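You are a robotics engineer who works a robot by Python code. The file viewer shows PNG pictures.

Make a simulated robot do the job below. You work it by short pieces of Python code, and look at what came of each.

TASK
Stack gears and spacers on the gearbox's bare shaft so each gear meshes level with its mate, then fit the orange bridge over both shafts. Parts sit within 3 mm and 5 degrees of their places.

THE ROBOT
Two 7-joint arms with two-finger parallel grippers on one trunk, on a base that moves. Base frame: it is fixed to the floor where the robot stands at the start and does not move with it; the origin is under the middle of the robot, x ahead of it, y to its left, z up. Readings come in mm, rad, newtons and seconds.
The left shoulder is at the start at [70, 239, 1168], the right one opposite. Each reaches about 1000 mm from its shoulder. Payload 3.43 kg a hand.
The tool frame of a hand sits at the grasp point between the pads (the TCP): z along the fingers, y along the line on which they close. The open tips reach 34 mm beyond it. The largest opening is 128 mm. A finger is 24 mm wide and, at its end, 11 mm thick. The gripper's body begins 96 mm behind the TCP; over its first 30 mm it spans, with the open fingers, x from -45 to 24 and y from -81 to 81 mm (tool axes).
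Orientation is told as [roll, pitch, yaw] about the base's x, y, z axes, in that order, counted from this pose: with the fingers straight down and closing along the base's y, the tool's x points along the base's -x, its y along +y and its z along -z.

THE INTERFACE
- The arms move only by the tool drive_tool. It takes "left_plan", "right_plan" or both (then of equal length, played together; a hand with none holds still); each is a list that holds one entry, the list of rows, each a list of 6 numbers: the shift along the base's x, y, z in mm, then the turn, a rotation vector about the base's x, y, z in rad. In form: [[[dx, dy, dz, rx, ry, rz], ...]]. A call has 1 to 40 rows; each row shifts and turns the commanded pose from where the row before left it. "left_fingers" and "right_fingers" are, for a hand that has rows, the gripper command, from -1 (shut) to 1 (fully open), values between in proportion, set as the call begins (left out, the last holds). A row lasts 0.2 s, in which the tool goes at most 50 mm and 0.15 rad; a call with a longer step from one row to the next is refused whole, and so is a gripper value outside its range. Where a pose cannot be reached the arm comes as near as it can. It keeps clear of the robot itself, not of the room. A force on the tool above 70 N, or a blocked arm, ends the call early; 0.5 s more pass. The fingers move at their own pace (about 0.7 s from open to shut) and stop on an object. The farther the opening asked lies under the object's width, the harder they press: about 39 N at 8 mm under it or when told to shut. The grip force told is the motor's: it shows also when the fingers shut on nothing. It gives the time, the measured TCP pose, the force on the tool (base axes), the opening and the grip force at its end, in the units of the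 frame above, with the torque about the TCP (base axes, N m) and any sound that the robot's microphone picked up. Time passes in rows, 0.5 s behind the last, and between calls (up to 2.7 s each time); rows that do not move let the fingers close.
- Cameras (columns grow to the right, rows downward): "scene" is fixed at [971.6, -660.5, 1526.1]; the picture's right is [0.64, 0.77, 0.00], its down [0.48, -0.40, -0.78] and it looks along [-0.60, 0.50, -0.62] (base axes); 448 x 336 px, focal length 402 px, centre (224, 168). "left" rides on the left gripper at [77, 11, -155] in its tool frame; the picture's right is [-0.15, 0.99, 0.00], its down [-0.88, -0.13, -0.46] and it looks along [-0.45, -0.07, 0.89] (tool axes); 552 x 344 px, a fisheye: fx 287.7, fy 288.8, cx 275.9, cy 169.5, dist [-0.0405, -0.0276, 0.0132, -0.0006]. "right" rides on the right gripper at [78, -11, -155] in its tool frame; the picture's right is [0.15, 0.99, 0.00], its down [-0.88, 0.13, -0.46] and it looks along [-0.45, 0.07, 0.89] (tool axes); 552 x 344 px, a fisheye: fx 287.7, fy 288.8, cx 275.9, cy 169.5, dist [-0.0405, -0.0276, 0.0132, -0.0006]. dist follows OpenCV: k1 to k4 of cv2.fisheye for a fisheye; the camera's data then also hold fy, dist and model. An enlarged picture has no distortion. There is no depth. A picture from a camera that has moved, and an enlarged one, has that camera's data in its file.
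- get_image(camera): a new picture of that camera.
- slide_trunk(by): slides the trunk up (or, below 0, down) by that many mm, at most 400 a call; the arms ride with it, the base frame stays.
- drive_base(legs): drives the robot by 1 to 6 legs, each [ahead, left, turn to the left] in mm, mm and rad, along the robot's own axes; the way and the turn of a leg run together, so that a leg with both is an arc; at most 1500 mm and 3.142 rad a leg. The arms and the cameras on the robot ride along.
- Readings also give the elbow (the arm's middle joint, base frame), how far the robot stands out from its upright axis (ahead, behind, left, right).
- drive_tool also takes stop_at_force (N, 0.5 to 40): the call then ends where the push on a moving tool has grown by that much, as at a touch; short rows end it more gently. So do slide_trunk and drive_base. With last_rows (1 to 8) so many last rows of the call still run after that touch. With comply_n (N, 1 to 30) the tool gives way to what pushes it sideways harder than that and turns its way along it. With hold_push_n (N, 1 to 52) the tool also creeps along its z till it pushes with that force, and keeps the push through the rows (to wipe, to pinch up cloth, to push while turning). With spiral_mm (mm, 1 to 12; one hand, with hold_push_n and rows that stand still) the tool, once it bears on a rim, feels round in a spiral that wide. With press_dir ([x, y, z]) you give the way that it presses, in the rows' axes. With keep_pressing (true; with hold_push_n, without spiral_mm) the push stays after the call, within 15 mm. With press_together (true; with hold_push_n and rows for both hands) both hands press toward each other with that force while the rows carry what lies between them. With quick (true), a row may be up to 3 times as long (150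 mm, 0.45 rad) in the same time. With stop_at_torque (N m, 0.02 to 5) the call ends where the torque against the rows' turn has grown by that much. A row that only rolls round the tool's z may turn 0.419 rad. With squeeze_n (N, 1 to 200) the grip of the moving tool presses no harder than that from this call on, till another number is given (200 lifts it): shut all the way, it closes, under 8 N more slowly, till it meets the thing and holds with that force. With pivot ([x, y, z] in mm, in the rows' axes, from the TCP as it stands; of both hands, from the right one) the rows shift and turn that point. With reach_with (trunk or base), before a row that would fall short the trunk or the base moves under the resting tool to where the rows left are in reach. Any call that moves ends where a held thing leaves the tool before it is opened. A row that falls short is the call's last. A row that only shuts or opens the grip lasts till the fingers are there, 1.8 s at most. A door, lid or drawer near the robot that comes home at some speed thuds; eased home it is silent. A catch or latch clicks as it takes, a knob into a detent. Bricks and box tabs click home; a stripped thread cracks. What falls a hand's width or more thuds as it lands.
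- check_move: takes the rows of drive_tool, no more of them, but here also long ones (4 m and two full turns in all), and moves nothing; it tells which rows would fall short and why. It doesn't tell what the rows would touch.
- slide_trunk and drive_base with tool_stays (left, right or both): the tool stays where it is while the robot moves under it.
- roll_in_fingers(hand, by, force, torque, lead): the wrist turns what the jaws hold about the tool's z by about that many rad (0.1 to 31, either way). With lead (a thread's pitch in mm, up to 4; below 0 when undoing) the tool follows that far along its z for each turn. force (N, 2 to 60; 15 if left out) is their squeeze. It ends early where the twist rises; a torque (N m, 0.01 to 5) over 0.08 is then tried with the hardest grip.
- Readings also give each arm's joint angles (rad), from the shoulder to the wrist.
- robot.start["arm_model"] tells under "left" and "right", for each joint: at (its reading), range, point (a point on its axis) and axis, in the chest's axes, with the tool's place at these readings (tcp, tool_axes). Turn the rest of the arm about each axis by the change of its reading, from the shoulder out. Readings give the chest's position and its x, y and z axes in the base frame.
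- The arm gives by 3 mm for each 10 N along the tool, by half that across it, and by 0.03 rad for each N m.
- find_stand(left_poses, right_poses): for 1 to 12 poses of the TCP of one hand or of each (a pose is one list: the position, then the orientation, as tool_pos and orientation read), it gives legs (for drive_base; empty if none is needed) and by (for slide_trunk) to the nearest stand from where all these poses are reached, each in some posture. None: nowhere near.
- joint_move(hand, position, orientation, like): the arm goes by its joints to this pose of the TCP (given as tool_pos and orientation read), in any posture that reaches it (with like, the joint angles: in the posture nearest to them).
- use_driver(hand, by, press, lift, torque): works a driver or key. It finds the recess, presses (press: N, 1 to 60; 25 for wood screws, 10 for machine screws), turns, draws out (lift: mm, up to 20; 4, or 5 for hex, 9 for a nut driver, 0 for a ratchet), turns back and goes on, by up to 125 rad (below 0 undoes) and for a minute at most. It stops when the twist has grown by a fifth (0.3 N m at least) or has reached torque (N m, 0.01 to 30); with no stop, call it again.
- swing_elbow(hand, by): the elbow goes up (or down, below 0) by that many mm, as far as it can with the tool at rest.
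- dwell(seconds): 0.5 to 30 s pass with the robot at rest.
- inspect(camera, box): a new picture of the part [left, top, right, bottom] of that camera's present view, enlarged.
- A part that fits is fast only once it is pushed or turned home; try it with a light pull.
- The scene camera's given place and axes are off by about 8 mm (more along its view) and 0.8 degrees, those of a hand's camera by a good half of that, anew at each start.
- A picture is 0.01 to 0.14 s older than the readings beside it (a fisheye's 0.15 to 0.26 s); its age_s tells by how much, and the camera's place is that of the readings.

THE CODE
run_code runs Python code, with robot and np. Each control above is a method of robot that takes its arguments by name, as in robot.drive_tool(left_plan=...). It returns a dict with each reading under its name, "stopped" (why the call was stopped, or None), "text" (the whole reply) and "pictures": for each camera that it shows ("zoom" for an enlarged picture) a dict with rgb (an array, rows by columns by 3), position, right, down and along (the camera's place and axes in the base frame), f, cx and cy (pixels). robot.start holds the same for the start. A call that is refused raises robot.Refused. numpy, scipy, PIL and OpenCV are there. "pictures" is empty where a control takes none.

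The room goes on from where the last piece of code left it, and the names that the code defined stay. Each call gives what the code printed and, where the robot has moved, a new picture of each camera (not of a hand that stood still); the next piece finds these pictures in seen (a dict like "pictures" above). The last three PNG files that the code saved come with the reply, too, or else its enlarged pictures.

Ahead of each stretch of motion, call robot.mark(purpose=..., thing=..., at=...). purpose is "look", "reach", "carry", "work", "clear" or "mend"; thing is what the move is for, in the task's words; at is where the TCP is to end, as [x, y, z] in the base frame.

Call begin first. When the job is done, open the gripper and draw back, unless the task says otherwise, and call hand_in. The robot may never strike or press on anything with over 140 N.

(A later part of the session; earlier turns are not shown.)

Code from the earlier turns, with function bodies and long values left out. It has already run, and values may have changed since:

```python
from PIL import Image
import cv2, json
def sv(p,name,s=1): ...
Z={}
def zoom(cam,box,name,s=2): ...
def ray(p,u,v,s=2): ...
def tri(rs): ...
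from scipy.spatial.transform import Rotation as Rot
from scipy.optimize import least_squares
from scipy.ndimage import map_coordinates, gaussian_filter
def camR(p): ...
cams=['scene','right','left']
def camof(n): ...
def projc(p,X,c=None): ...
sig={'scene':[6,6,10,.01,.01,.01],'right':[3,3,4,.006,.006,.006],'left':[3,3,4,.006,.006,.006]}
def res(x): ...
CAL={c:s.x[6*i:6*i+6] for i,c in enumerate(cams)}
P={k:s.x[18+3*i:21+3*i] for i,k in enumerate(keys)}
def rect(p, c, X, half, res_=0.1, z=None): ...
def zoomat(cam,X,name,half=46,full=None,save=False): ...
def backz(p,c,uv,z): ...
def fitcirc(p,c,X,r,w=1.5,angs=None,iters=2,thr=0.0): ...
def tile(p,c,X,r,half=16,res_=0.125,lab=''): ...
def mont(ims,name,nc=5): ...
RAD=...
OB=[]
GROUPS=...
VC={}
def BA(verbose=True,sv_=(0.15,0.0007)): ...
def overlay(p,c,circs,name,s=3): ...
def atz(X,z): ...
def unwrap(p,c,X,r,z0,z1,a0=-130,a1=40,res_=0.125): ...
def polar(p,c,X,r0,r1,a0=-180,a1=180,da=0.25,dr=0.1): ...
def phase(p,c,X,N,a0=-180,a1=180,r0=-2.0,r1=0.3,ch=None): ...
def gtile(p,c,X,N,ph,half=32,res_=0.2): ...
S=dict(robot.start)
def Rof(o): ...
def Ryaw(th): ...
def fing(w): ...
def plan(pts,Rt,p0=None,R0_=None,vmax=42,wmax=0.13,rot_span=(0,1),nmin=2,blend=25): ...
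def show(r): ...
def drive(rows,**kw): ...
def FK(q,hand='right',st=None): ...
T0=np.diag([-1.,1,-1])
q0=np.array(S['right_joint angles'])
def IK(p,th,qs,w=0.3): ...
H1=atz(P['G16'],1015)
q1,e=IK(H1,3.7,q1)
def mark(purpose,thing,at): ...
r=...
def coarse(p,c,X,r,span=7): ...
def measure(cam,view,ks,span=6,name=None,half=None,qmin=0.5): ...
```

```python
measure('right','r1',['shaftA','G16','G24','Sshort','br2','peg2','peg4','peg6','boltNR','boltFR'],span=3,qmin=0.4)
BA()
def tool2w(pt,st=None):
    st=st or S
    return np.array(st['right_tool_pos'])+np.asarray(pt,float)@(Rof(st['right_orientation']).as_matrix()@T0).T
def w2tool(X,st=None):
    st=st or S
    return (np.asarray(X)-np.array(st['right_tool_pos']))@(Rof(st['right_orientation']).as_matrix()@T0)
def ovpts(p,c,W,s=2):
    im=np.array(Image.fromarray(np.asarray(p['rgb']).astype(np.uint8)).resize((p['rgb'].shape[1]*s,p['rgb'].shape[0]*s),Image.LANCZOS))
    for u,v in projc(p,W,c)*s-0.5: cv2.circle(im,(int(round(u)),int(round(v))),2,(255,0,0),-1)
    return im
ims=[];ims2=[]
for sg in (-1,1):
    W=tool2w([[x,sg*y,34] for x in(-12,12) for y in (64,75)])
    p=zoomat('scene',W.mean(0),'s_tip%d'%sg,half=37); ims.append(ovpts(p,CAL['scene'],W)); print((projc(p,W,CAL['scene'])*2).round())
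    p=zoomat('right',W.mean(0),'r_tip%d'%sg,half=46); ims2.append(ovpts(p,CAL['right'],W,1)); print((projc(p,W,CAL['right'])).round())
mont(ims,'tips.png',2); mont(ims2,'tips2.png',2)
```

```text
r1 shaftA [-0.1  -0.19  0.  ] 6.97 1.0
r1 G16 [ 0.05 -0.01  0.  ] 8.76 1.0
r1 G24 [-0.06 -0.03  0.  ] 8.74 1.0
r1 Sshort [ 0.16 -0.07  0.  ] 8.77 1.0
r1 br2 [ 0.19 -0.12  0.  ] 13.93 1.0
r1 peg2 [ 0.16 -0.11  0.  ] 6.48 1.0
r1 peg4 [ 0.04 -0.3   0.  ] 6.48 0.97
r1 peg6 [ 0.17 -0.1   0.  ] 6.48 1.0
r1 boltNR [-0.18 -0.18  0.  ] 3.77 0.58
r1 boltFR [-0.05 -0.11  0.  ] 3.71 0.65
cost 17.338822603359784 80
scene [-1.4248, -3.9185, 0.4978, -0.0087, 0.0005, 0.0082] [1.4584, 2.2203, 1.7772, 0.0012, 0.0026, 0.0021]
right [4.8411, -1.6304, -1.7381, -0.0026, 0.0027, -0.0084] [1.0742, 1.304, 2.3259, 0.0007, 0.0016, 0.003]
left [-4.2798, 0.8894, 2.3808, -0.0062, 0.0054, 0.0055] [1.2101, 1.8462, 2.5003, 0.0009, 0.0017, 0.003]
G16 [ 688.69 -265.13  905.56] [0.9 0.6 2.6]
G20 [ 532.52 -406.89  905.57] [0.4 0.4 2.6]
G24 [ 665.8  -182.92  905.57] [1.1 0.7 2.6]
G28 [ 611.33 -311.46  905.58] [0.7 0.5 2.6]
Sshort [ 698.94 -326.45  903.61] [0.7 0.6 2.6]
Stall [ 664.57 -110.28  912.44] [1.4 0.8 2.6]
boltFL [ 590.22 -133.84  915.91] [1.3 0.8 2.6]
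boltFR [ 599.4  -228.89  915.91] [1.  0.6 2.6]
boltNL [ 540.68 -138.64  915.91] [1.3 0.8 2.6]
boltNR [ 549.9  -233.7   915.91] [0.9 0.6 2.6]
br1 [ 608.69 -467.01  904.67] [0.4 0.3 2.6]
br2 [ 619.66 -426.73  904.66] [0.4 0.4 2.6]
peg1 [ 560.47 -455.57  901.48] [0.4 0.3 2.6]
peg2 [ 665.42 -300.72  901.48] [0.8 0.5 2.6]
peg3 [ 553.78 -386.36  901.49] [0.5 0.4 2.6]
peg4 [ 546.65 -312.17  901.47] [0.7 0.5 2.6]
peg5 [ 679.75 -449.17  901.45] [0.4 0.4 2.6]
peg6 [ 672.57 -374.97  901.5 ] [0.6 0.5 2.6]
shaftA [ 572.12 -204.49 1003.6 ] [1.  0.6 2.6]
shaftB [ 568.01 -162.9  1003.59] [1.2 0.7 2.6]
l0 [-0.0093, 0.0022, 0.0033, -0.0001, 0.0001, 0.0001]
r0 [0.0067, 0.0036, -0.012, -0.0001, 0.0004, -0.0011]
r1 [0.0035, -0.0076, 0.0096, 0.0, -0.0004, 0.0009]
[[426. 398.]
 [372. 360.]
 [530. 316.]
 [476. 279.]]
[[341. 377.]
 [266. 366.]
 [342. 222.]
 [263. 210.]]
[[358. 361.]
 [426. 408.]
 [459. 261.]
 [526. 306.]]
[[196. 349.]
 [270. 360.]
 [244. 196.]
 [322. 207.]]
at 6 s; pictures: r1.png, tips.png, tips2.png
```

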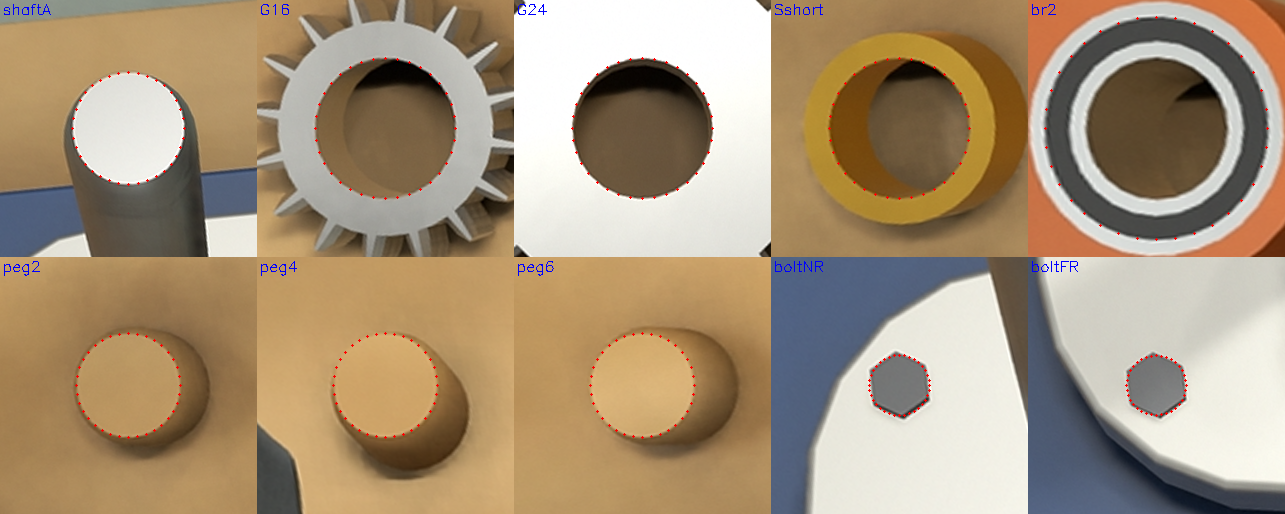

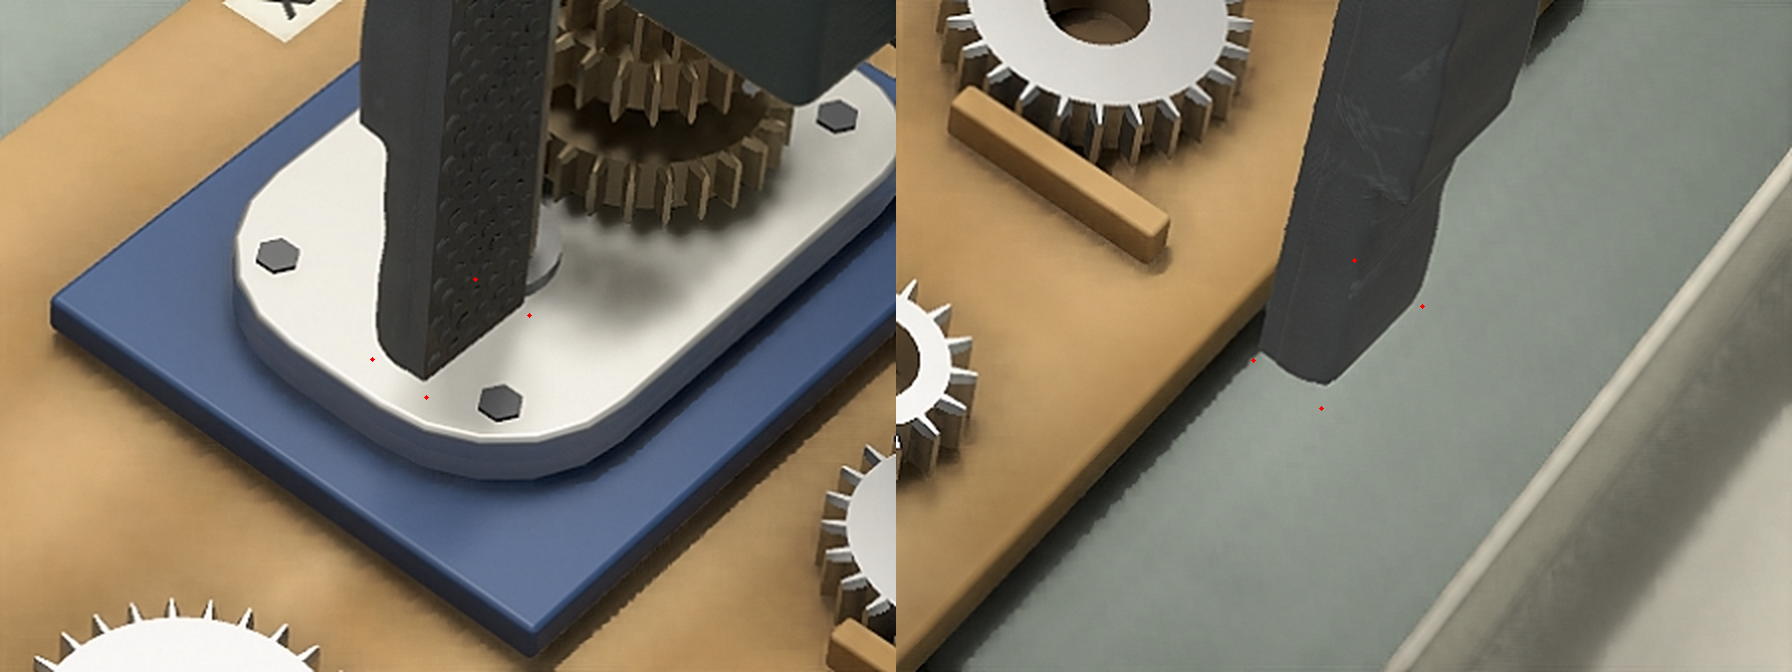

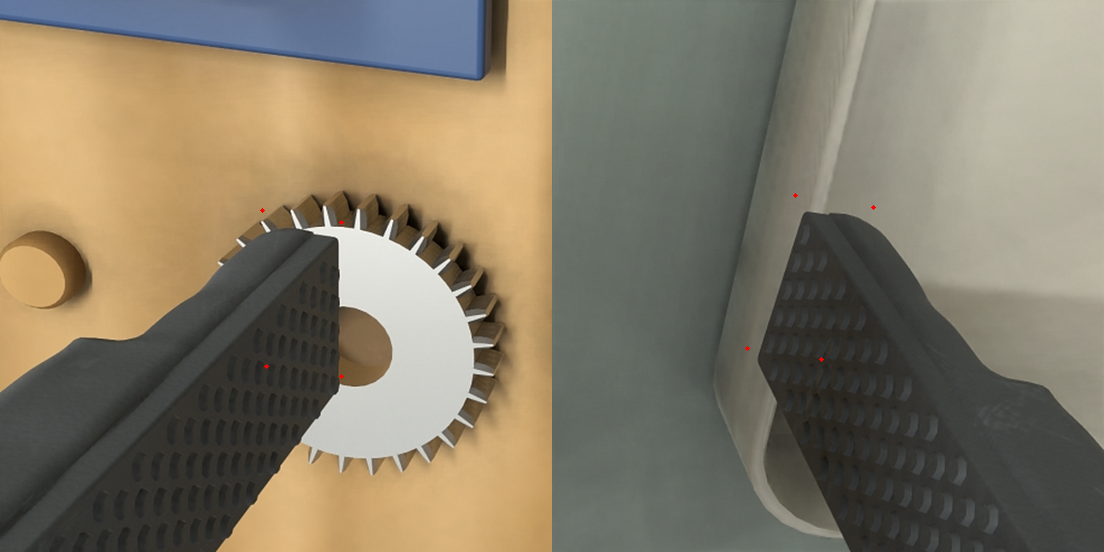

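```python
FIX=[]
for n,cam,sc,pt,uv in [('s_tip-1','scene',2,(-11.6,-64),(425,380)),('s_tip-1','scene',2,(11.6,-64),(524,302)),('s_tip1','scene',2,(-11.6,64),(364,350)),
   ('r_tip-1','right',1,(-11.6,-64),(339,389)),('r_tip-1','right',1,(11.6,-64),(337,238)),('r_tip1','right',1,(-11.6,64),(206,358)),('r_tip1','right',1,(11.6,64),(253,212))]:
    FIX.append(dict(p=Z[n],cam=cam,X=tool2w([pt[0],pt[1],34]),uv=(np.array(uv)+.5)/sc))
def BA(verbose=True,sv_=(0.15,0.0007)):
    ks=sorted({o['k'] for o in OB}); vs=sorted({o['view'] for o in OB if o['cam']!='scene'})
    def unpack(x):
        C={c:x[6*i:6*i+6] for i,c in enumerate(cams)}
        X={k:x[18+3*i:21+3*i] for i,k in enumerate(ks)}; n=18+3*len(ks)
        V={v:x[n+6*i:n+6*i+6] for i,v in enumerate(vs)}
        return C,X,V
    def ores(o,C,X,V):
        d=np.linalg.norm(X[o['k']]-o['p']['position']); sg=(0.04+0.00008*d)*(2.5 if o['k'].startswith('bolt') else 1)
        return (projc(o['p'],X[o['k']],C[o['cam']]+V.get(o['view'],0))-o['uv'])*d/o['p']['f']/sg
    def fres(o,C): return (projc(o['p'],o['X'],C[o['cam']])-o['uv'])*np.linalg.norm(o['X']-o['p']['position'])/o['p']['f']/0.3
    def res(x):
        C,X,V=unpack(x)
        r=[C[c]/np.array(sig[c]) for c in cams]+[V[v]/np.array([sv_[0]]*3+[sv_[1]]*3) for v in vs]
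        r+=[ores(o,C,X,V) for o in OB]+[fres(o,C) for o in FIX]
        for g in GROUPS:
            z=np.array([X[k][2] for k in g if k in X]); r.append((z-z.mean())/0.05)
        return np.concatenate(r)
    x0=np.concatenate([CAL[c] for c in cams]+[P[k] for k in ks]+[VC.get(v,np.zeros(6)) for v in vs])
    s=least_squares(res,x0,x_scale='jac',loss='soft_l1',f_scale=2.5)
    C,X,V=unpack(s.x); CAL.update(C);P.update(X);VC.update(V)
    sd=np.sqrt(np.diag(np.linalg.inv(s.jac.T@s.jac))); Cs,Xs,_=unpack(sd)
    print('cost',s.cost,len(s.fun)-len(x0))
    if verbose:
        for c in cams: print(c,C[c].round(4).tolist(),Cs[c].round(4).tolist())
        for k in ks:
            if k[:3] not in('peg','bol'): print(k,X[k].round(2),Xs[k].round(1))
        for v in vs: print(v,V[v].round(4).tolist())
        print([fres(o,C).round(1).tolist() for o in FIX])
    for o in OB:
        e=ores(o,C,X,V)
        if np.linalg.norm(e)>3: print('  out',o['view'],o['k'],e.round(1))
BA()
# board height from the lower rim of the bores
for k in ['G16','Sshort','G24']:
    for dz in (-8,-9,-10,-11,-12):
        X,r,q,_=fitcirc(Z['s0_'+k],CAL['scene'],P[k]+[0,0,dz],8.75,1.5,angs=np.arange(110,160,2.),iters=1)
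        print(k,dz,np.median(np.hypot(*(_-P[k][:2]).T)).round(2),end='; ')
    print()
```

```text
cost 31.755701334426217 94
scene [-0.7508, -1.7359, 2.7864, -0.0091, -0.0005, 0.0073] [0.8339, 0.8806, 0.5225, 0.0011, 0.0012, 0.0008]
right [4.3177, -3.7697, 1.1762, -0.0026, 0.0032, -0.009] [0.2518, 0.2187, 0.3073, 0.0007, 0.0009, 0.0011]
left [-4.0827, -1.4378, 4.9232, -0.006, 0.0063, 0.0045] [0.4297, 0.5497, 0.4696, 0.0009, 0.001, 0.0012]
G16 [ 688.33 -264.59  901.83] [0.2 0.2 0.3]
G20 [ 532.23 -406.64  901.83] [0.2 0.2 0.3]
G24 [ 665.32 -182.37  901.84] [0.2 0.2 0.3]
G28 [ 610.98 -311.05  901.83] [0.2 0.2 0.3]
Sshort [ 698.65 -325.92  899.87] [0.2 0.2 0.3]
Stall [ 664.01 -109.67  908.74] [0.3 0.3 0.3]
br1 [ 608.51 -466.68  900.9 ] [0.2 0.2 0.3]
br2 [ 619.45 -426.36  900.9 ] [0.2 0.2 0.3]
shaftA [ 571.61 -204.1   999.94] [0.2 0.2 0.3]
shaftB [ 567.46 -162.49  999.93] [0.3 0.2 0.3]
l0 [-0.009, -0.0035, 0.0062, -0.0001, 0.0001, 0.0001]
r0 [0.1017, 0.0428, 0.0066, -0.0003, 0.0012, -0.0014]
r1 [0.099, -0.0222, 0.0045, 0.0002, 0.0, 0.0007]
[[1.8, 1.2], [2.7, 0.6], [-1.1, -1.9], [-1.1, -1.2], [0.2, -1.1], [-1.0, 1.9], [-0.6, 0.2]]
G16 -8 9.02; G16 -9 7.31; G16 -10 8.03; G16 -11 8.78; G16 -12 9.44; 
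Sshort -8 8.09; Sshort -9 8.75; Sshort -10 9.35; Sshort -11 9.95; Sshort -12 8.0; 
G24 -8 8.69; G24 -9 7.31; G24 -10 7.88; G24 -11 8.69; G24 -12 9.47;
at 6 s; pictures: none, as the robot has not moved
```

```python
ZB=890.85; ZG=ZB+34+2.0
A=P['shaftA'].copy();B=P['shaftB'].copy()
print(phase(Z['r1_G16'],CAL['right'],P['G16'],16,ch=[-1,0,1]))
T=atz(P['G16'],ZG)
mark('reach','smallest gear',T)
r=drive(plan([atz(T,ZG+30),T],Ryaw(3.7),vmax=16),right_fingers=fing(50))
p=zoomat('right',P['G16'],'r2_G16',save=True)
X,rr,q,_=fitcirc(p,CAL['right'],P['G16'],8.75,1.2); print(X.round(2),rr,q,w2tool(X).round(2))
p=zoomat('scene',P['G16'],'s2_G16',half=37,save=True)
```

```text
(np.float64(15.100000000000001), np.float64(13.519944671024579))
{'time': 8.4, 'stopped': None, 'right_tool_pos': [687.4, -265.3, 927.1], 'right_orientation': [-0.007, -0.001, -1.505], 'right_force': [-0.2, -0.3, 0.8], 'right_wrist_torque': [-0.02, -0.01, -0.01], 'right_width': 49.7, 'right_grip_force': 0.0}
   > right joints allow a turn about the tool's z of: [3.84, -2.094]
[ 689.5  -264.9   901.83] 8.616101035169011 1.0 [ 0.29  2.3  25.25]
at 8 s; pictures: scene, right, r2_G16.png, s2_G16.png
```

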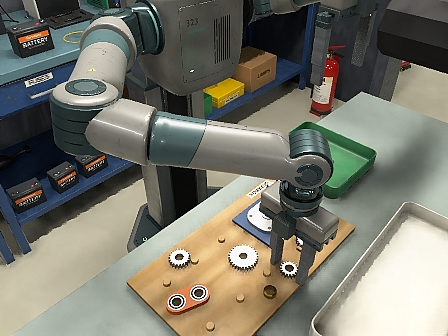

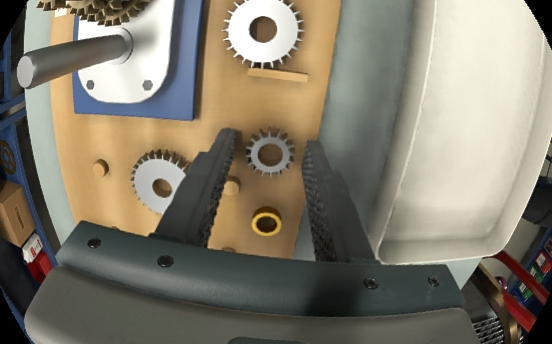

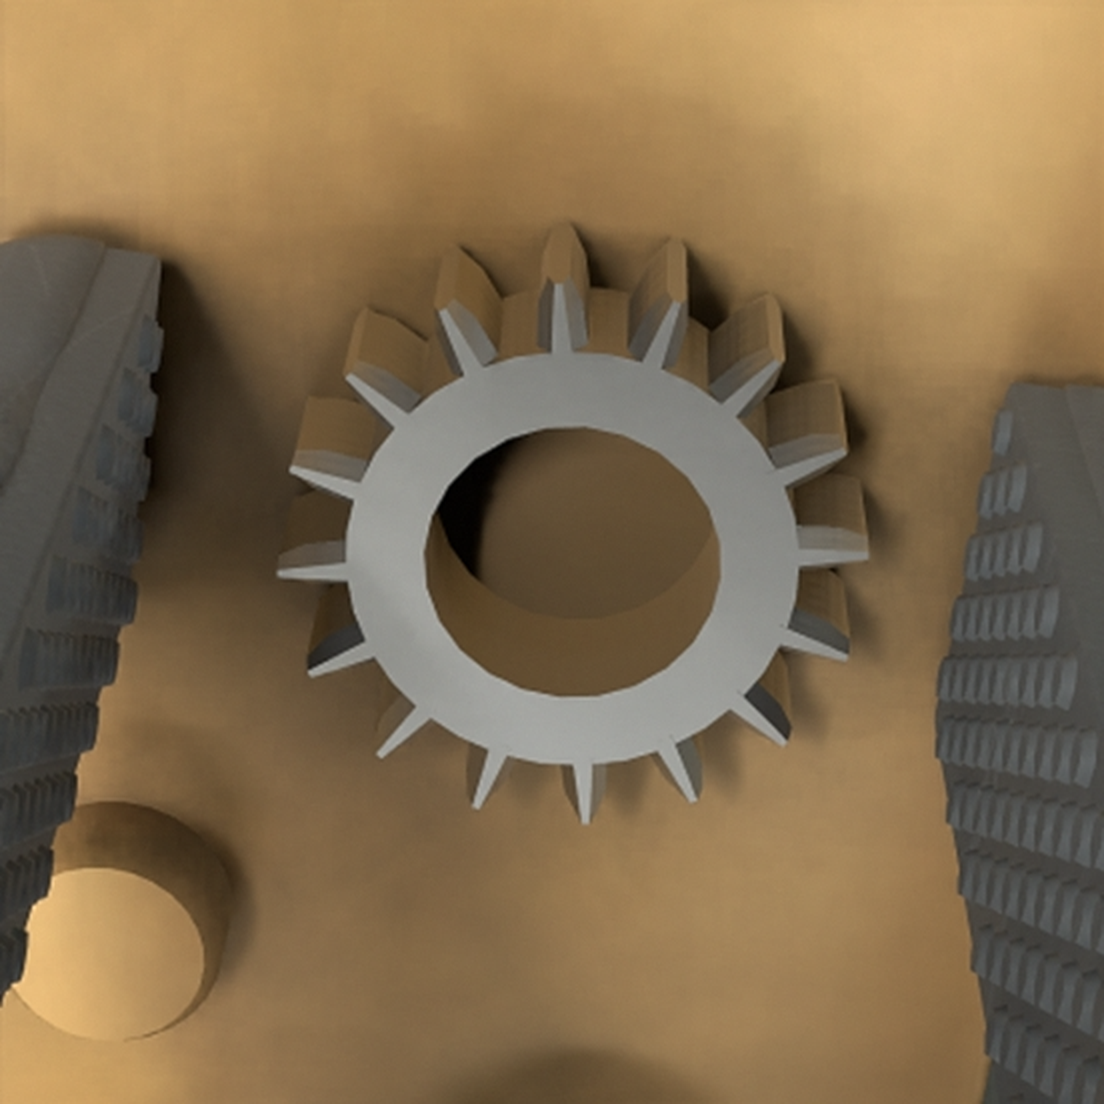

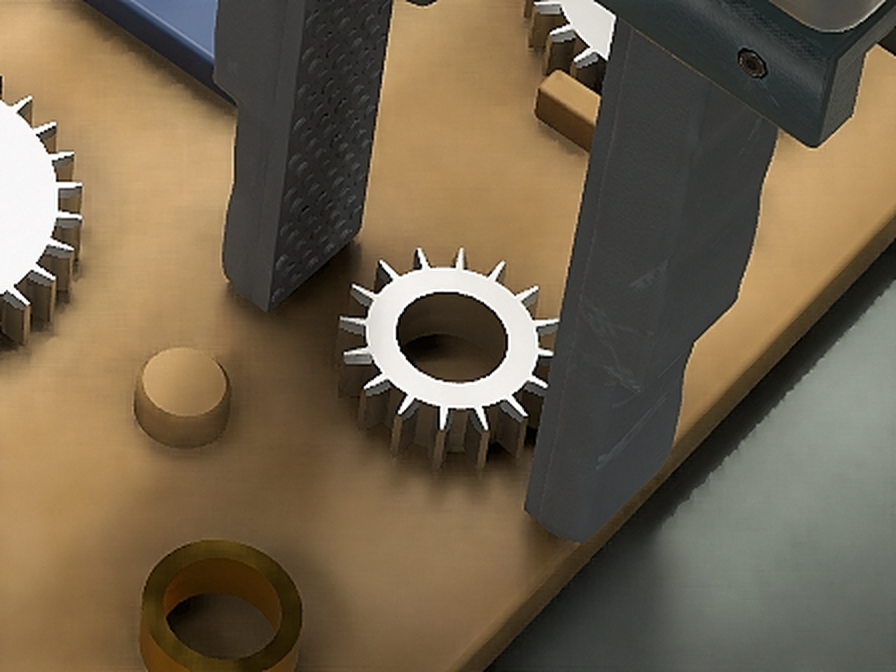

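```python
measure('right','r2',['shaftA','G16','G24','Sshort','G28','peg4','boltNR','boltFR'],span=4,qmin=0.4)
W=tool2w([[x,sg*24.85,34] for x in(-11.6,11.6) for sg in (-1,1)])
print((projc(Z['s2_G16'],W,CAL['scene'])*2).round(),(projc(Z['r2_G16'],W,CAL['right'])*2).round())
BA(sv_=(0.6,0.002))
```

```text
r2 shaftA [ 4.36 -1.28  0.  ] 7.53 0.37
r2 G16 [ 1.17 -0.3   0.  ] 8.62 1.0
r2 G24 [ 1.75 -1.64  0.  ] 8.61 1.0
r2 Sshort [0.84 0.74 0.  ] 8.61 1.0
r2 G28 [2.49 0.78 0.  ] 8.6 1.0
r2 peg4 [3.43 0.9  0.  ] 6.36 0.94
r2 boltNR [ 3.72 -0.44  0.  ] 3.81 0.57
r2 boltFR [ 2.82 -0.71  0.  ] 3.7 0.65
[[270. 318.]
 [517. 509.]
 [363. 236.]
 [609. 421.]] [[111. 617.]
 [903. 729.]
 [145. 263.]
 [978. 387.]]
cost 37.40376609115539 108
scene [-1.7784, -2.0258, 3.034, -0.0094, 0.0016, 0.0089] [1.0293, 0.9115, 0.9411, 0.0012, 0.0015, 0.0011]
right [4.4856, -3.7698, 0.8291, -0.0027, 0.0017, -0.007] [0.3417, 0.3081, 0.4077, 0.0013, 0.0015, 0.0015]
left [-3.2045, -0.5531, 5.3249, -0.0055, 0.0046, 0.0061] [0.8667, 0.9154, 0.8647, 0.002, 0.0021, 0.0024]
G16 [ 688.63 -264.6   901.86] [0.3 0.3 0.5]
G20 [ 532.21 -406.24  901.86] [0.4 0.4 0.5]
G24 [ 665.84 -182.34  901.86] [0.3 0.4 0.5]
G28 [ 611.22 -310.86  901.84] [0.3 0.3 0.5]
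Sshort [ 698.79 -325.93  899.91] [0.3 0.3 0.5]
Stall [ 664.69 -109.62  908.74] [0.4 0.4 0.5]
br1 [ 608.32 -466.44  900.96] [0.4 0.4 0.5]
br2 [ 619.34 -426.16  900.96] [0.3 0.3 0.5]
shaftA [ 572.09 -203.82  999.93] [0.3 0.3 0.4]
shaftB [ 568.03 -162.2   999.92] [0.4 0.4 0.4]
l0 [-0.1182, -0.0221, 0.106, -0.0006, 0.0005, 0.0006]
r0 [0.9485, 0.2314, 0.4887, -0.0001, 0.0016, -0.0014]
r1 [0.5828, 0.1304, 0.4261, 0.0005, -0.0002, 0.0008]
r2 [-0.7001, -0.3938, -3.1834, -0.0006, 0.0005, -0.0024]
[[0.9, 1.0], [1.5, 0.3], [-1.4, -2.6], [-0.2, -0.6], [0.9, -0.4], [-0.7, 1.4], [-0.5, -0.3]]
at 8 s; pictures: r2.png
```

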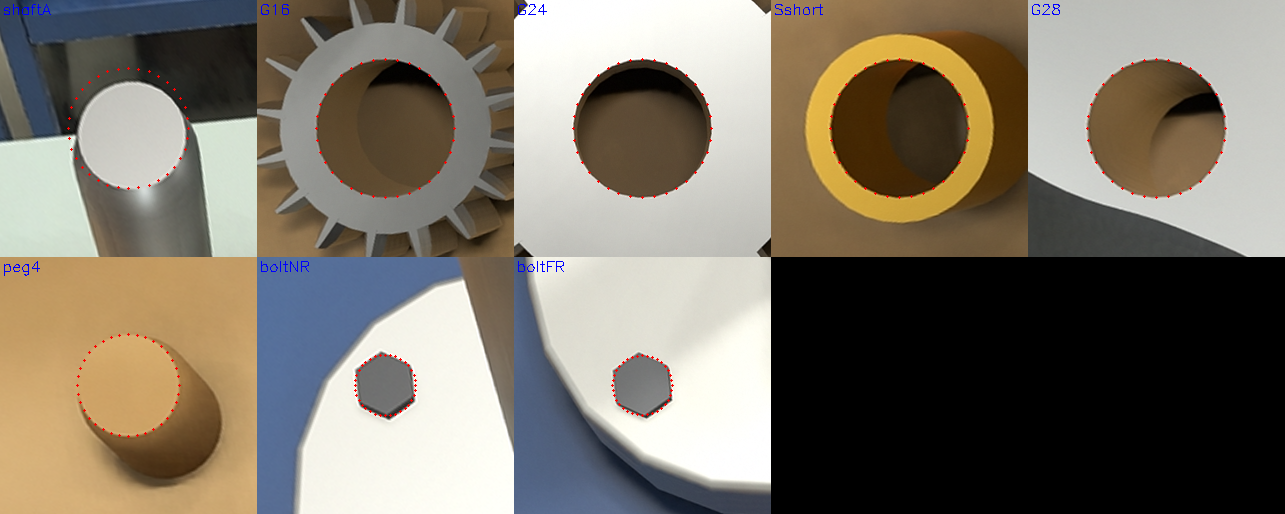

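```python
r=robot.dwell(seconds=0.5); S.update(r); show(r)
measure('right','r2',['shaftA','G16','G24','Sshort','G28','peg4','boltNR','boltFR'],span=6,qmin=0.45)
BA(sv_=(0.4,0.0015))
print(w2tool(P['G16']))
```

```text
{'time': 8.9, 'stopped': None, 'right_tool_pos': [687.4, -265.4, 926.9], 'right_orientation': [-0.007, -0.001, -1.501], 'right_force': [-1.2, -0.1, -0.9], 'right_wrist_torque': [0.01, -0.02, 0.01], 'right_width': 49.7, 'right_grip_force': 0.1}
   > left_mean force: [-0.27, 0.72, 0.01]
   > right_mean force: [-0.1, 0.26, -0.06]
r2 shaftA [ 3.8  -0.22  0.  ] 6.82 0.98
r2 G16 [1.07 0.16 0.  ] 8.65 1.0
r2 G24 [ 1.59 -0.75  0.  ] 8.67 1.0
r2 Sshort [0.86 0.82 0.  ] 8.65 1.0
r2 G28 [1.9  0.89 0.  ] 8.65 1.0
r2 peg4 [2.57 0.97 0.  ] 6.4 0.92
r2 boltNR [2.85 0.   0.  ] 3.82 0.54
r2 boltFR [ 2.26 -0.11  0.  ] 3.72 0.65
cost 44.59053512560059 110
scene [-1.6431, -2.215, 2.3144, -0.0097, 0.0011, 0.0083] [0.958, 0.8984, 0.7797, 0.0012, 0.0014, 0.001]
right [4.3216, -3.81, 0.6855, -0.0029, 0.0025, -0.0077] [0.3066, 0.2585, 0.3901, 0.001, 0.0013, 0.0014]
left [-3.2741, -0.7621, 4.8873, -0.0057, 0.0052, 0.0058] [0.6673, 0.7477, 0.6749, 0.0016, 0.0017, 0.002]
G16 [ 688.68 -264.6   901.74] [0.2 0.3 0.4]
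G20 [ 532.22 -406.51  901.74] [0.3 0.3 0.4]
G24 [ 665.85 -182.29  901.75] [0.3 0.3 0.4]
G28 [ 611.22 -310.96  901.73] [0.2 0.2 0.4]
Sshort [ 698.91 -326.    899.81] [0.2 0.3 0.4]
Stall [ 664.63 -109.51  908.65] [0.4 0.3 0.4]
br1 [ 608.44 -466.7   900.85] [0.3 0.3 0.4]
br2 [ 619.46 -426.37  900.84] [0.3 0.3 0.4]
shaftA [ 572.   -203.88  999.92] [0.3 0.3 0.3]
shaftB [ 567.91 -162.23  999.91] [0.3 0.3 0.3]
l0 [-0.0534, -0.0135, 0.044, -0.0003, 0.0003, 0.0003]
r0 [0.5605, 0.1074, 0.217, 0.0, 0.0014, -0.0012]
r1 [0.6816, 0.1953, 0.422, 0.0007, -0.0004, 0.001]
r2 [-1.0405, -0.2484, -2.2072, -0.0011, 0.0003, -0.0019]
[[1.0, 0.8], [1.7, 0.1], [-1.8, -2.8], [-0.0, -0.8], [1.1, -0.6], [-0.9, 1.4], [-0.6, -0.1]]
[ 0.73215526  1.50462202 25.14764445]
at 9 s; pictures: scene, r2.png
```

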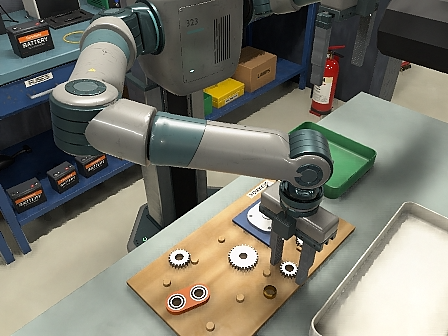

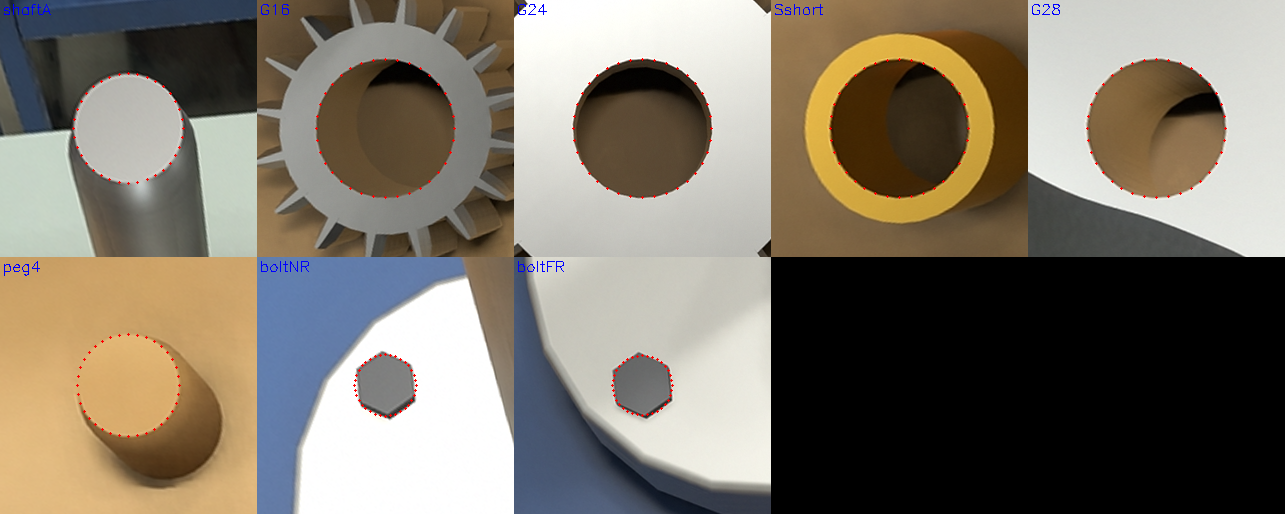

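```python
LOOSE={'r1':10}
def BA(verbose=True,sv_=(0.3,0.001)):
    ks=sorted({o['k'] for o in OB}); vs=sorted({o['view'] for o in OB if o['cam']!='scene'})
    def unpack(x):
        C={c:x[6*i:6*i+6] for i,c in enumerate(cams)}
        X={k:x[18+3*i:21+3*i] for i,k in enumerate(ks)}; n=18+3*len(ks)
        V={v:x[n+6*i:n+6*i+6] for i,v in enumerate(vs)}
        return C,X,V
    def ores(o,C,X,V):
        d=np.linalg.norm(X[o['k']]-o['p']['position']); sg=(0.02+0.00008*d)*(2.5 if o['k'].startswith('bolt') else 1)
        return (projc(o['p'],X[o['k']],C[o['cam']]+V.get(o['view'],0))-o['uv'])*d/o['p']['f']/sg
    def fres(o,C): return (projc(o['p'],o['X'],C[o['cam']])-o['uv'])*np.linalg.norm(o['X']-o['p']['position'])/o['p']['f']/(0.3 if o['cam']=='right' else 0.6)
    def res(x):
        C,X,V=unpack(x)
        r=[C[c]/np.array(sig[c]) for c in cams]+[V[v]/np.array([sv_[0]]*3+[sv_[1]]*3)/LOOSE.get(v,1) for v in vs]
        r+=[ores(o,C,X,V) for o in OB]+[fres(o,C) for o in FIX]
        for g in GROUPS:
            z=np.array([X[k][2] for k in g if k in X]); r.append((z-z.mean())/0.03)
        return np.concatenate(r)
    x0=np.concatenate([CAL[c] for c in cams]+[P[k] for k in ks]+[VC.get(v,np.zeros(6)) for v in vs])
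    s=least_squares(res,x0,x_scale='jac',loss='soft_l1',f_scale=2.5)
    C,X,V=unpack(s.x); CAL.update(C);P.update(X);VC.update(V)
    sd=np.sqrt(np.diag(np.linalg.inv(s.jac.T@s.jac))); Cs,Xs,_=unpack(sd)
    print('cost',s.cost,len(s.fun)-len(x0))
    if verbose:
        for c in cams: print(c,C[c].round(4).tolist(),Cs[c].round(4).tolist())
        for k in ks:
            if k[:3] not in('peg','bol'): print(k,X[k].round(2),Xs[k].round(1))
        for v in vs: print(v,V[v].round(4).tolist())
        print([fres(o,C).round(1).tolist() for o in FIX])
    for o in OB:
        e=ores(o,C,X,V)
        if np.linalg.norm(e)>3: print('  out',o['view'],o['k'],e.round(1))
BA()
d=lambda a,b:round(float(np.linalg.norm(P[a]-P[b])),2)
print(d('shaftA','shaftB'),d('br1','br2'),d('boltNR','boltFR'),d('boltFR','boltFL'),w2tool(P['G16']))
```

```text
cost 44.809499439178346 110
scene [-2.1223, -1.7329, 0.0503, -0.0097, 0.0014, 0.0087] [0.8813, 0.8024, 0.7725, 0.0009, 0.0012, 0.0009]
right [4.1298, -3.8547, -0.168, -0.0034, 0.0031, -0.0083] [0.2908, 0.2326, 0.4834, 0.0008, 0.001, 0.0013]
left [-2.8518, -0.4514, 4.5229, -0.0059, 0.0052, 0.0065] [0.5823, 0.6561, 0.6465, 0.0011, 0.0012, 0.0016]
G16 [ 689.3  -265.13  901.05] [0.3 0.3 0.5]
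G20 [ 532.35 -407.34  901.06] [0.3 0.3 0.5]
G24 [ 666.45 -182.59  901.06] [0.3 0.3 0.5]
G28 [ 611.62 -311.57  901.05] [0.3 0.3 0.5]
Sshort [ 699.53 -326.7   899.12] [0.3 0.3 0.5]
Stall [ 665.29 -109.61  907.98] [0.4 0.3 0.5]
br1 [ 608.74 -467.73  900.16] [0.3 0.3 0.5]
br2 [ 619.8  -427.3   900.15] [0.3 0.3 0.5]
shaftA [ 572.36 -204.18  999.51] [0.3 0.3 0.4]
shaftB [ 568.27 -162.41  999.51] [0.4 0.3 0.4]
l0 [-0.0267, -0.0045, 0.0232, -0.0002, 0.0001, 0.0002]
r0 [0.2674, -0.0392, 0.1208, 0.0007, 0.0003, -0.0001]
r1 [1.5717, 0.7248, 1.4559, 0.0015, -0.0018, 0.002]
r2 [-0.3498, 0.0532, -0.9945, -0.0008, -0.0004, -0.0009]
[[0.7, -1.0], [0.9, -1.3], [-1.3, -3.4], [1.1, -1.0], [2.4, -0.4], [-1.6, 1.3], [-1.3, 0.1]]
41.97 41.92 49.93 95.87 [ 0.16327406  2.09280876 25.83367951]
at 9 s; pictures: none, as the robot has not moved
```

```python
A=P['shaftA'].copy();B=P['shaftB'].copy()
r=drive([[0]*6],right_fingers=-1,squeeze_n=30)
def held(N=None,name='held',ztool=26.5,rtrue=8.74,half=46):
    X0=tool2w([0,0,ztool]); p=zoomat('right',X0,name,half=half,save=True)
    X=coarse(p,CAL['right'],X0,8.74,4); X,rr,q,_=fitcirc(p,CAL['right'],X,8.74,0.6)
    o=np.array(p['position'])+camR(p)@CAL['right'][:3]
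    X2=o+(X-o)*rtrue/rr
    print('held at assumed depth',w2tool(X).round(2),'r',round(rr,3),q,'by size',w2tool(X2).round(2))
    ph=None
    if N:
        f,sc=phase(p,CAL['right'],X,N,ch=[-0.5,0,1]); th=np.degrees(S['right_orientation'][2])+90
        ph=(f-th)%(360/N); print('phase',f,round(sc,1),'relative to closing axis',round(ph,2),'half pitch',180/N)
    return w2tool(X),ph
h,ph=held(16)
```

```text
{'time': 9.6, 'stopped': None, 'right_tool_pos': [687.7, -264.3, 928.2], 'right_orientation': [-0.004, -0.004, -1.509], 'right_force': [0.8, -0.8, 0.7], 'right_wrist_torque': [0.04, 0.0, -0.03], 'right_width': 33.7, 'right_grip_force': 18.8}
   > left_mean force: [-0.31, -0.03, 0.06]
   > right_mean force: [0.1, -0.08, 0.24]
   > right joints allow a turn about the tool's z of: [3.84, -2.094]
held at assumed depth [-1.06  0.87 26.5 ] r 8.762 1.0 by size [-0.85  0.85 26.05]
phase 14.9 22.8 relative to closing axis 11.36 half pitch 11.25
at 10 s; pictures: scene, right, held.png
```

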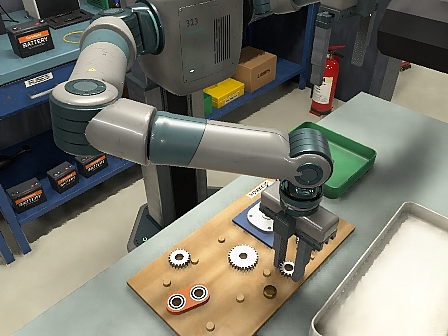

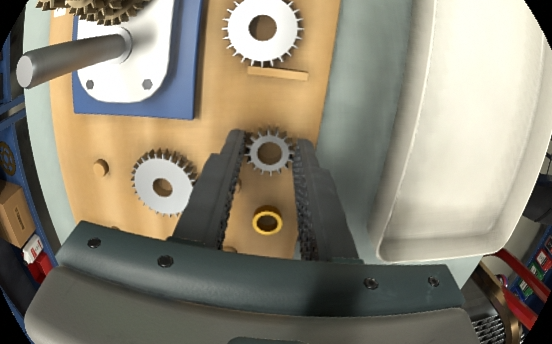

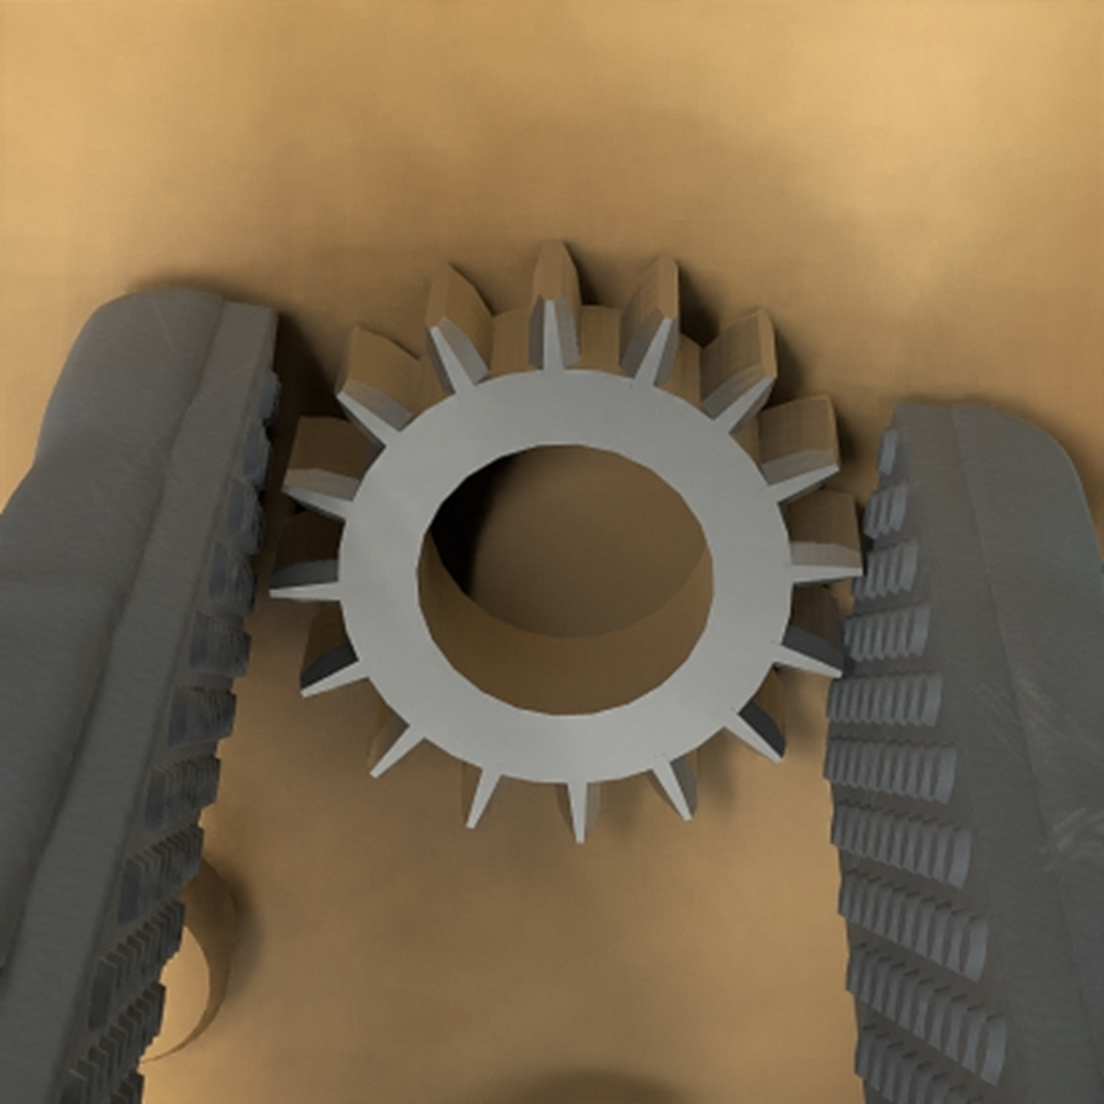

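```python
def carry(th,zb,h=(0,0),gap=7,thing=''):
    p0=np.array(S['right_tool_pos']); off=(Ryaw(th).as_matrix()@T0)@np.array([h[0],h[1],0])
    T=atz(A-off,A[2]+zb+gap); mark('carry',thing,T)
    u=(p0-T)[:2]; L=np.linalg.norm(u); u/=L
    v=np.r_[T[:2]+u*min(70,L*0.7),T[2]+10]
    rows=plan([p0+[0,0,45],v,T+[0,0,10],T],Ryaw(th),vmax=32,rot_span=(0.12,0.85),blend=30)
    return drive(rows+[[0]*6]*2)
r=carry(-5.7,37.3,h=(-0.9,0),thing='smallest gear')
h,ph=held(16)
p=zoomat('scene',A,'s_top',half=37,save=True)
```

```text
{'time': 12.0, 'stopped': None, 'right_tool_pos': [572.8, -203.3, 1042.0], 'right_orientation': [0.002, 0.0, -1.671], 'right_force': [0.3, -0.3, -0.8], 'right_wrist_torque': [-0.02, 0.01, -0.01], 'right_width': 33.6, 'right_grip_force': 26.7}
   > left_mean force: [0.5, 0.17, 0.25]
   > right_mean force: [-0.25, 0.16, -0.31]
   > right joints allow a turn about the tool's z of: [3.665, -2.618]
held at assumed depth [-0.92  0.15 26.5 ] r 8.813 0.9833333333333333 by size [-0.24  0.08 24.98]
phase 5.5 19.8 relative to closing axis 11.24 half pitch 11.25
at 12 s; pictures: scene, right, held.png, s_top.png
```

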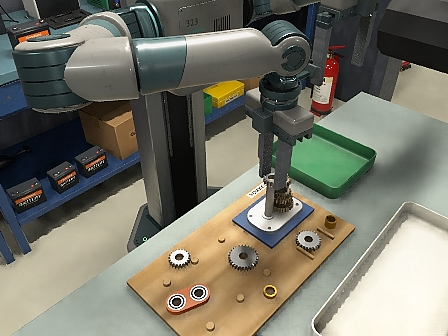

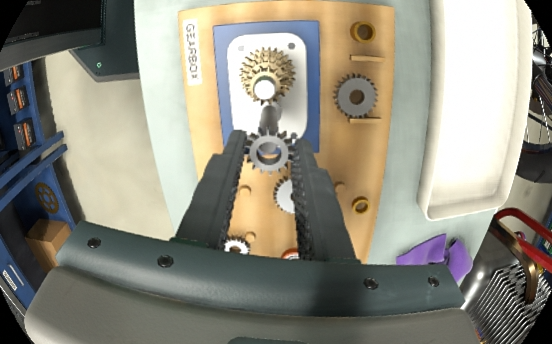

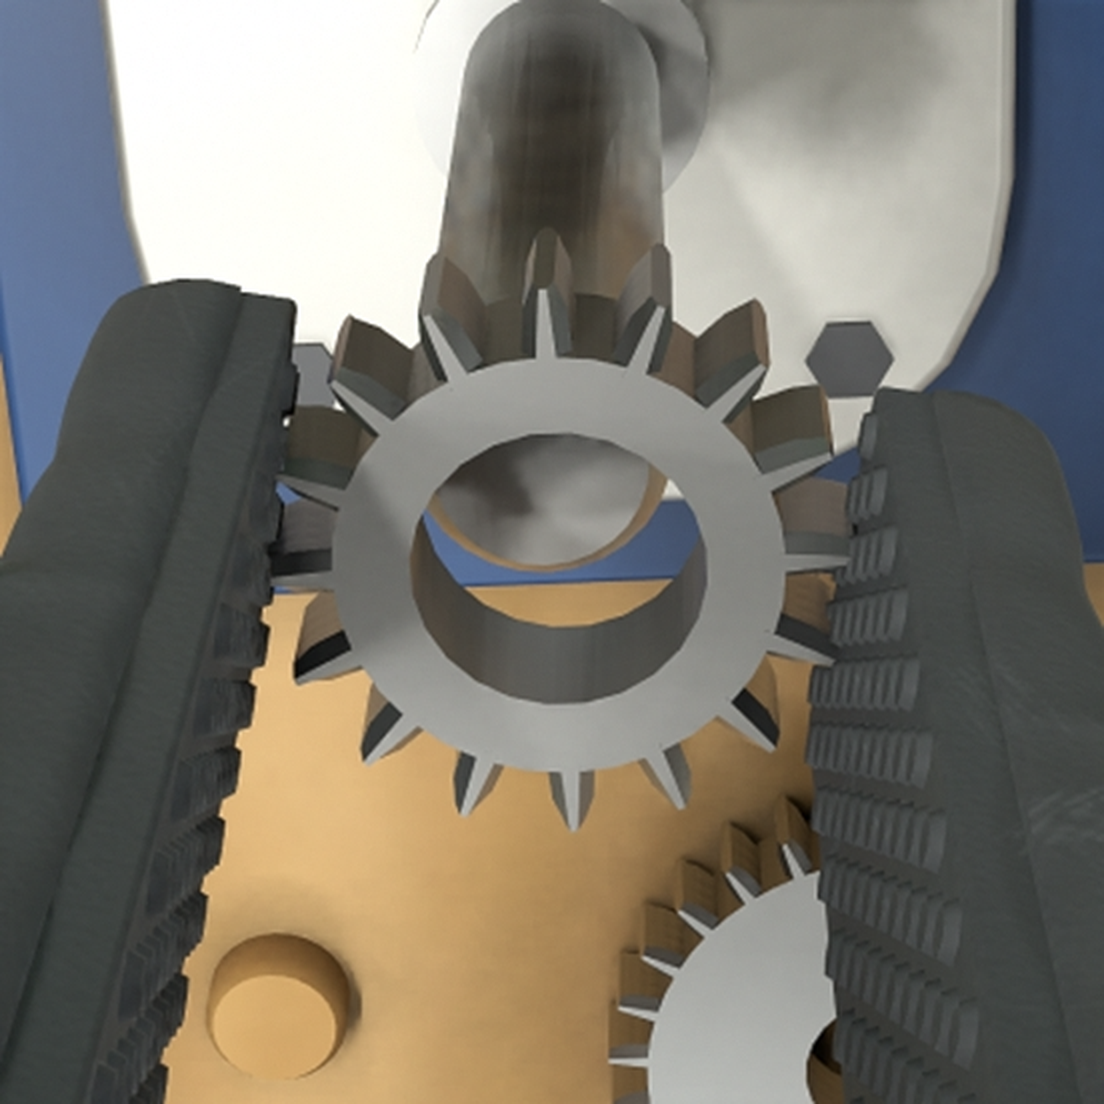

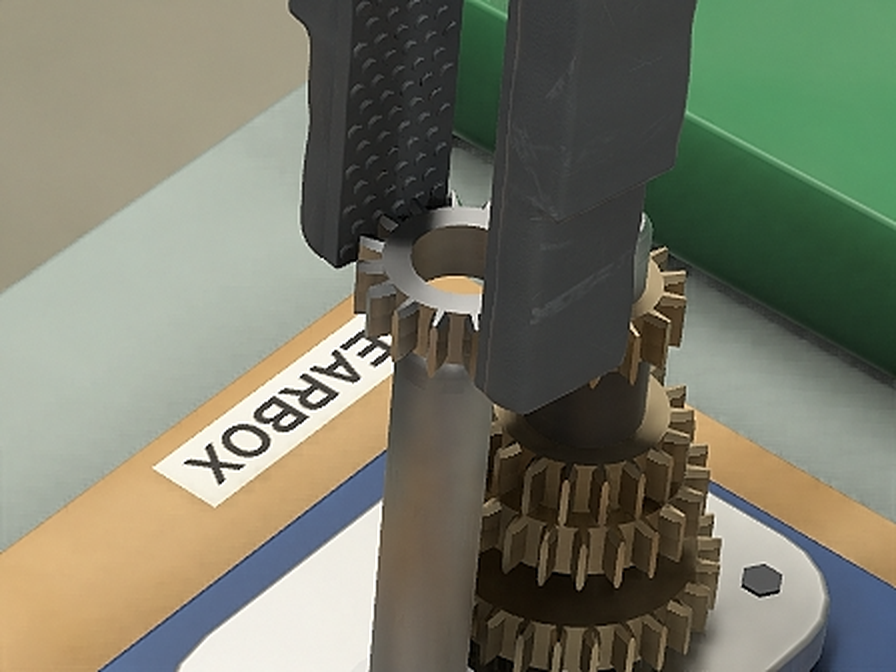

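```python
RAD['shaftA']=RAD['shaftB']=7.0
measure('right','r3',['shaftB','G24','Stall','Sshort','peg4','boltNL','boltFL','boltFR'],span=3,qmin=0.45)
LOOSE['r1']=2
BA(sv_=(0.7,0.002))
A=P['shaftA'].copy();B=P['shaftB'].copy()
def rayc(p,c,uv):
    R=camR(p); o=np.array(p['position'],float)+R@c[:3]; R=R@Rot.from_rotvec(c[3:6]).as_matrix()
    d=R@np.array([(uv[0]-p['cx'])/p['f'],(uv[1]-p['cy'])/p['f'],1]); return o,d/np.linalg.norm(d)
c3=CAL['right']+VC['r3']; ph_=Z['held']
uv=projc(ph_,tool2w(h),CAL['right'])
for z in (1015,1016,1017,1018):
    X=backz(ph_,c3,uv,z); X1,r1,q1_,_=fitcirc(ph_,c3,X,8.75,0.5)
    X2,r2,q2,pts=fitcirc(Z['s_top'],CAL['scene'],X,8.75,1.5,angs=np.arange(110,340,3.))
    print(z,(X1-A).round(2),round(r1,3),(X2-A).round(2),round(r2,2),q2)
X,rr,q,pts=fitcirc(ph_,c3,A,7.0,0.4,angs=np.arange(-160,-30,3.));print('shaft top through bore',X-A,rr,q)
```

```text
r3 shaftB [-0.71 -0.38  0.  ] 6.92 1.0
r3 G24 [-1.55 -0.22  0.  ] 8.73 1.0
r3 Stall [-1.49 -0.8   0.  ] 8.73 1.0
r3 Sshort [-2.06  0.85  0.  ] 8.71 1.0
r3 peg4 [-0.81  0.88  0.  ] 6.44 0.92
r3 boltNL [-0.54 -0.42  0.  ] 3.6 0.68
r3 boltFL [-0.88 -0.57  0.  ] 3.59 0.68
r3 boltFR [-1.13  0.06  0.  ] 3.71 0.53
cost 43.42402407531322 126
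scene [-1.9824, -1.6394, 2.4593, -0.0093, 0.0014, 0.0088] [1.0455, 0.7732, 1.1518, 0.0009, 0.0015, 0.0012]
right [4.1469, -3.9917, 0.3779, -0.0039, 0.0031, -0.0076] [0.3422, 0.2811, 0.4525, 0.0012, 0.0014, 0.0016]
left [-3.2329, -0.7917, 5.2679, -0.0055, 0.0047, 0.0061] [0.952, 0.9686, 0.9849, 0.002, 0.0021, 0.0024]
G16 [ 688.62 -264.81  901.35] [0.3 0.4 0.5]
G20 [ 532.09 -406.62  901.35] [0.4 0.4 0.5]
G24 [ 665.83 -182.47  901.35] [0.4 0.4 0.5]
G28 [ 611.14 -311.12  901.35] [0.3 0.4 0.5]
Sshort [ 698.82 -326.24  899.43] [0.4 0.4 0.5]
Stall [ 664.63 -109.72  908.27] [0.5 0.5 0.5]
br1 [ 608.28 -466.87  900.45] [0.4 0.5 0.5]
br2 [ 619.31 -426.54  900.45] [0.4 0.4 0.5]
shaftA [ 571.97 -204.    999.56] [0.4 0.4 0.5]
shaftB [ 567.93 -162.38  999.55] [0.4 0.4 0.5]
l0 [-0.1623, -0.0429, 0.1432, -0.0006, 0.0005, 0.0006]
r0 [1.0372, 0.1297, 0.7259, 0.0012, 0.0, -0.0009]
r1 [0.8276, 0.4028, 1.1252, 0.0018, -0.0014, 0.0014]
r2 [-1.049, -0.1406, -1.5275, -0.0005, 0.0, -0.0015]
r3 [0.1993, -0.1492, -2.2774, -0.0013, 0.0013, -0.0013]
[[0.8, -0.1], [1.2, -0.5], [-0.4, -2.1], [0.4, -0.8], [1.5, -0.4], [-1.1, 1.3], [-0.9, -0.1]]
1015 [ 1.38 -0.43 15.44] 8.917 [ 2.62  1.19 15.44] 10.75 0.5454545454545454
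1016 [ 1.37  0.02 16.44] 8.868 [ 1.    1.06 16.44] 8.69 0.9090909090909091
1017 [ 1.37  0.47 17.44] 8.82 [ 1.77  0.16 17.44] 8.67 0.922077922077922
1018 [ 1.36  0.93 18.44] 8.771 [ 2.57 -0.67 18.44] 8.7 0.9090909090909091
shaft top through bore [-0.07422806 -0.03197155  0.        ] 6.975475311344892 0.9318181818181818
at 12 s; pictures: r3.png
```

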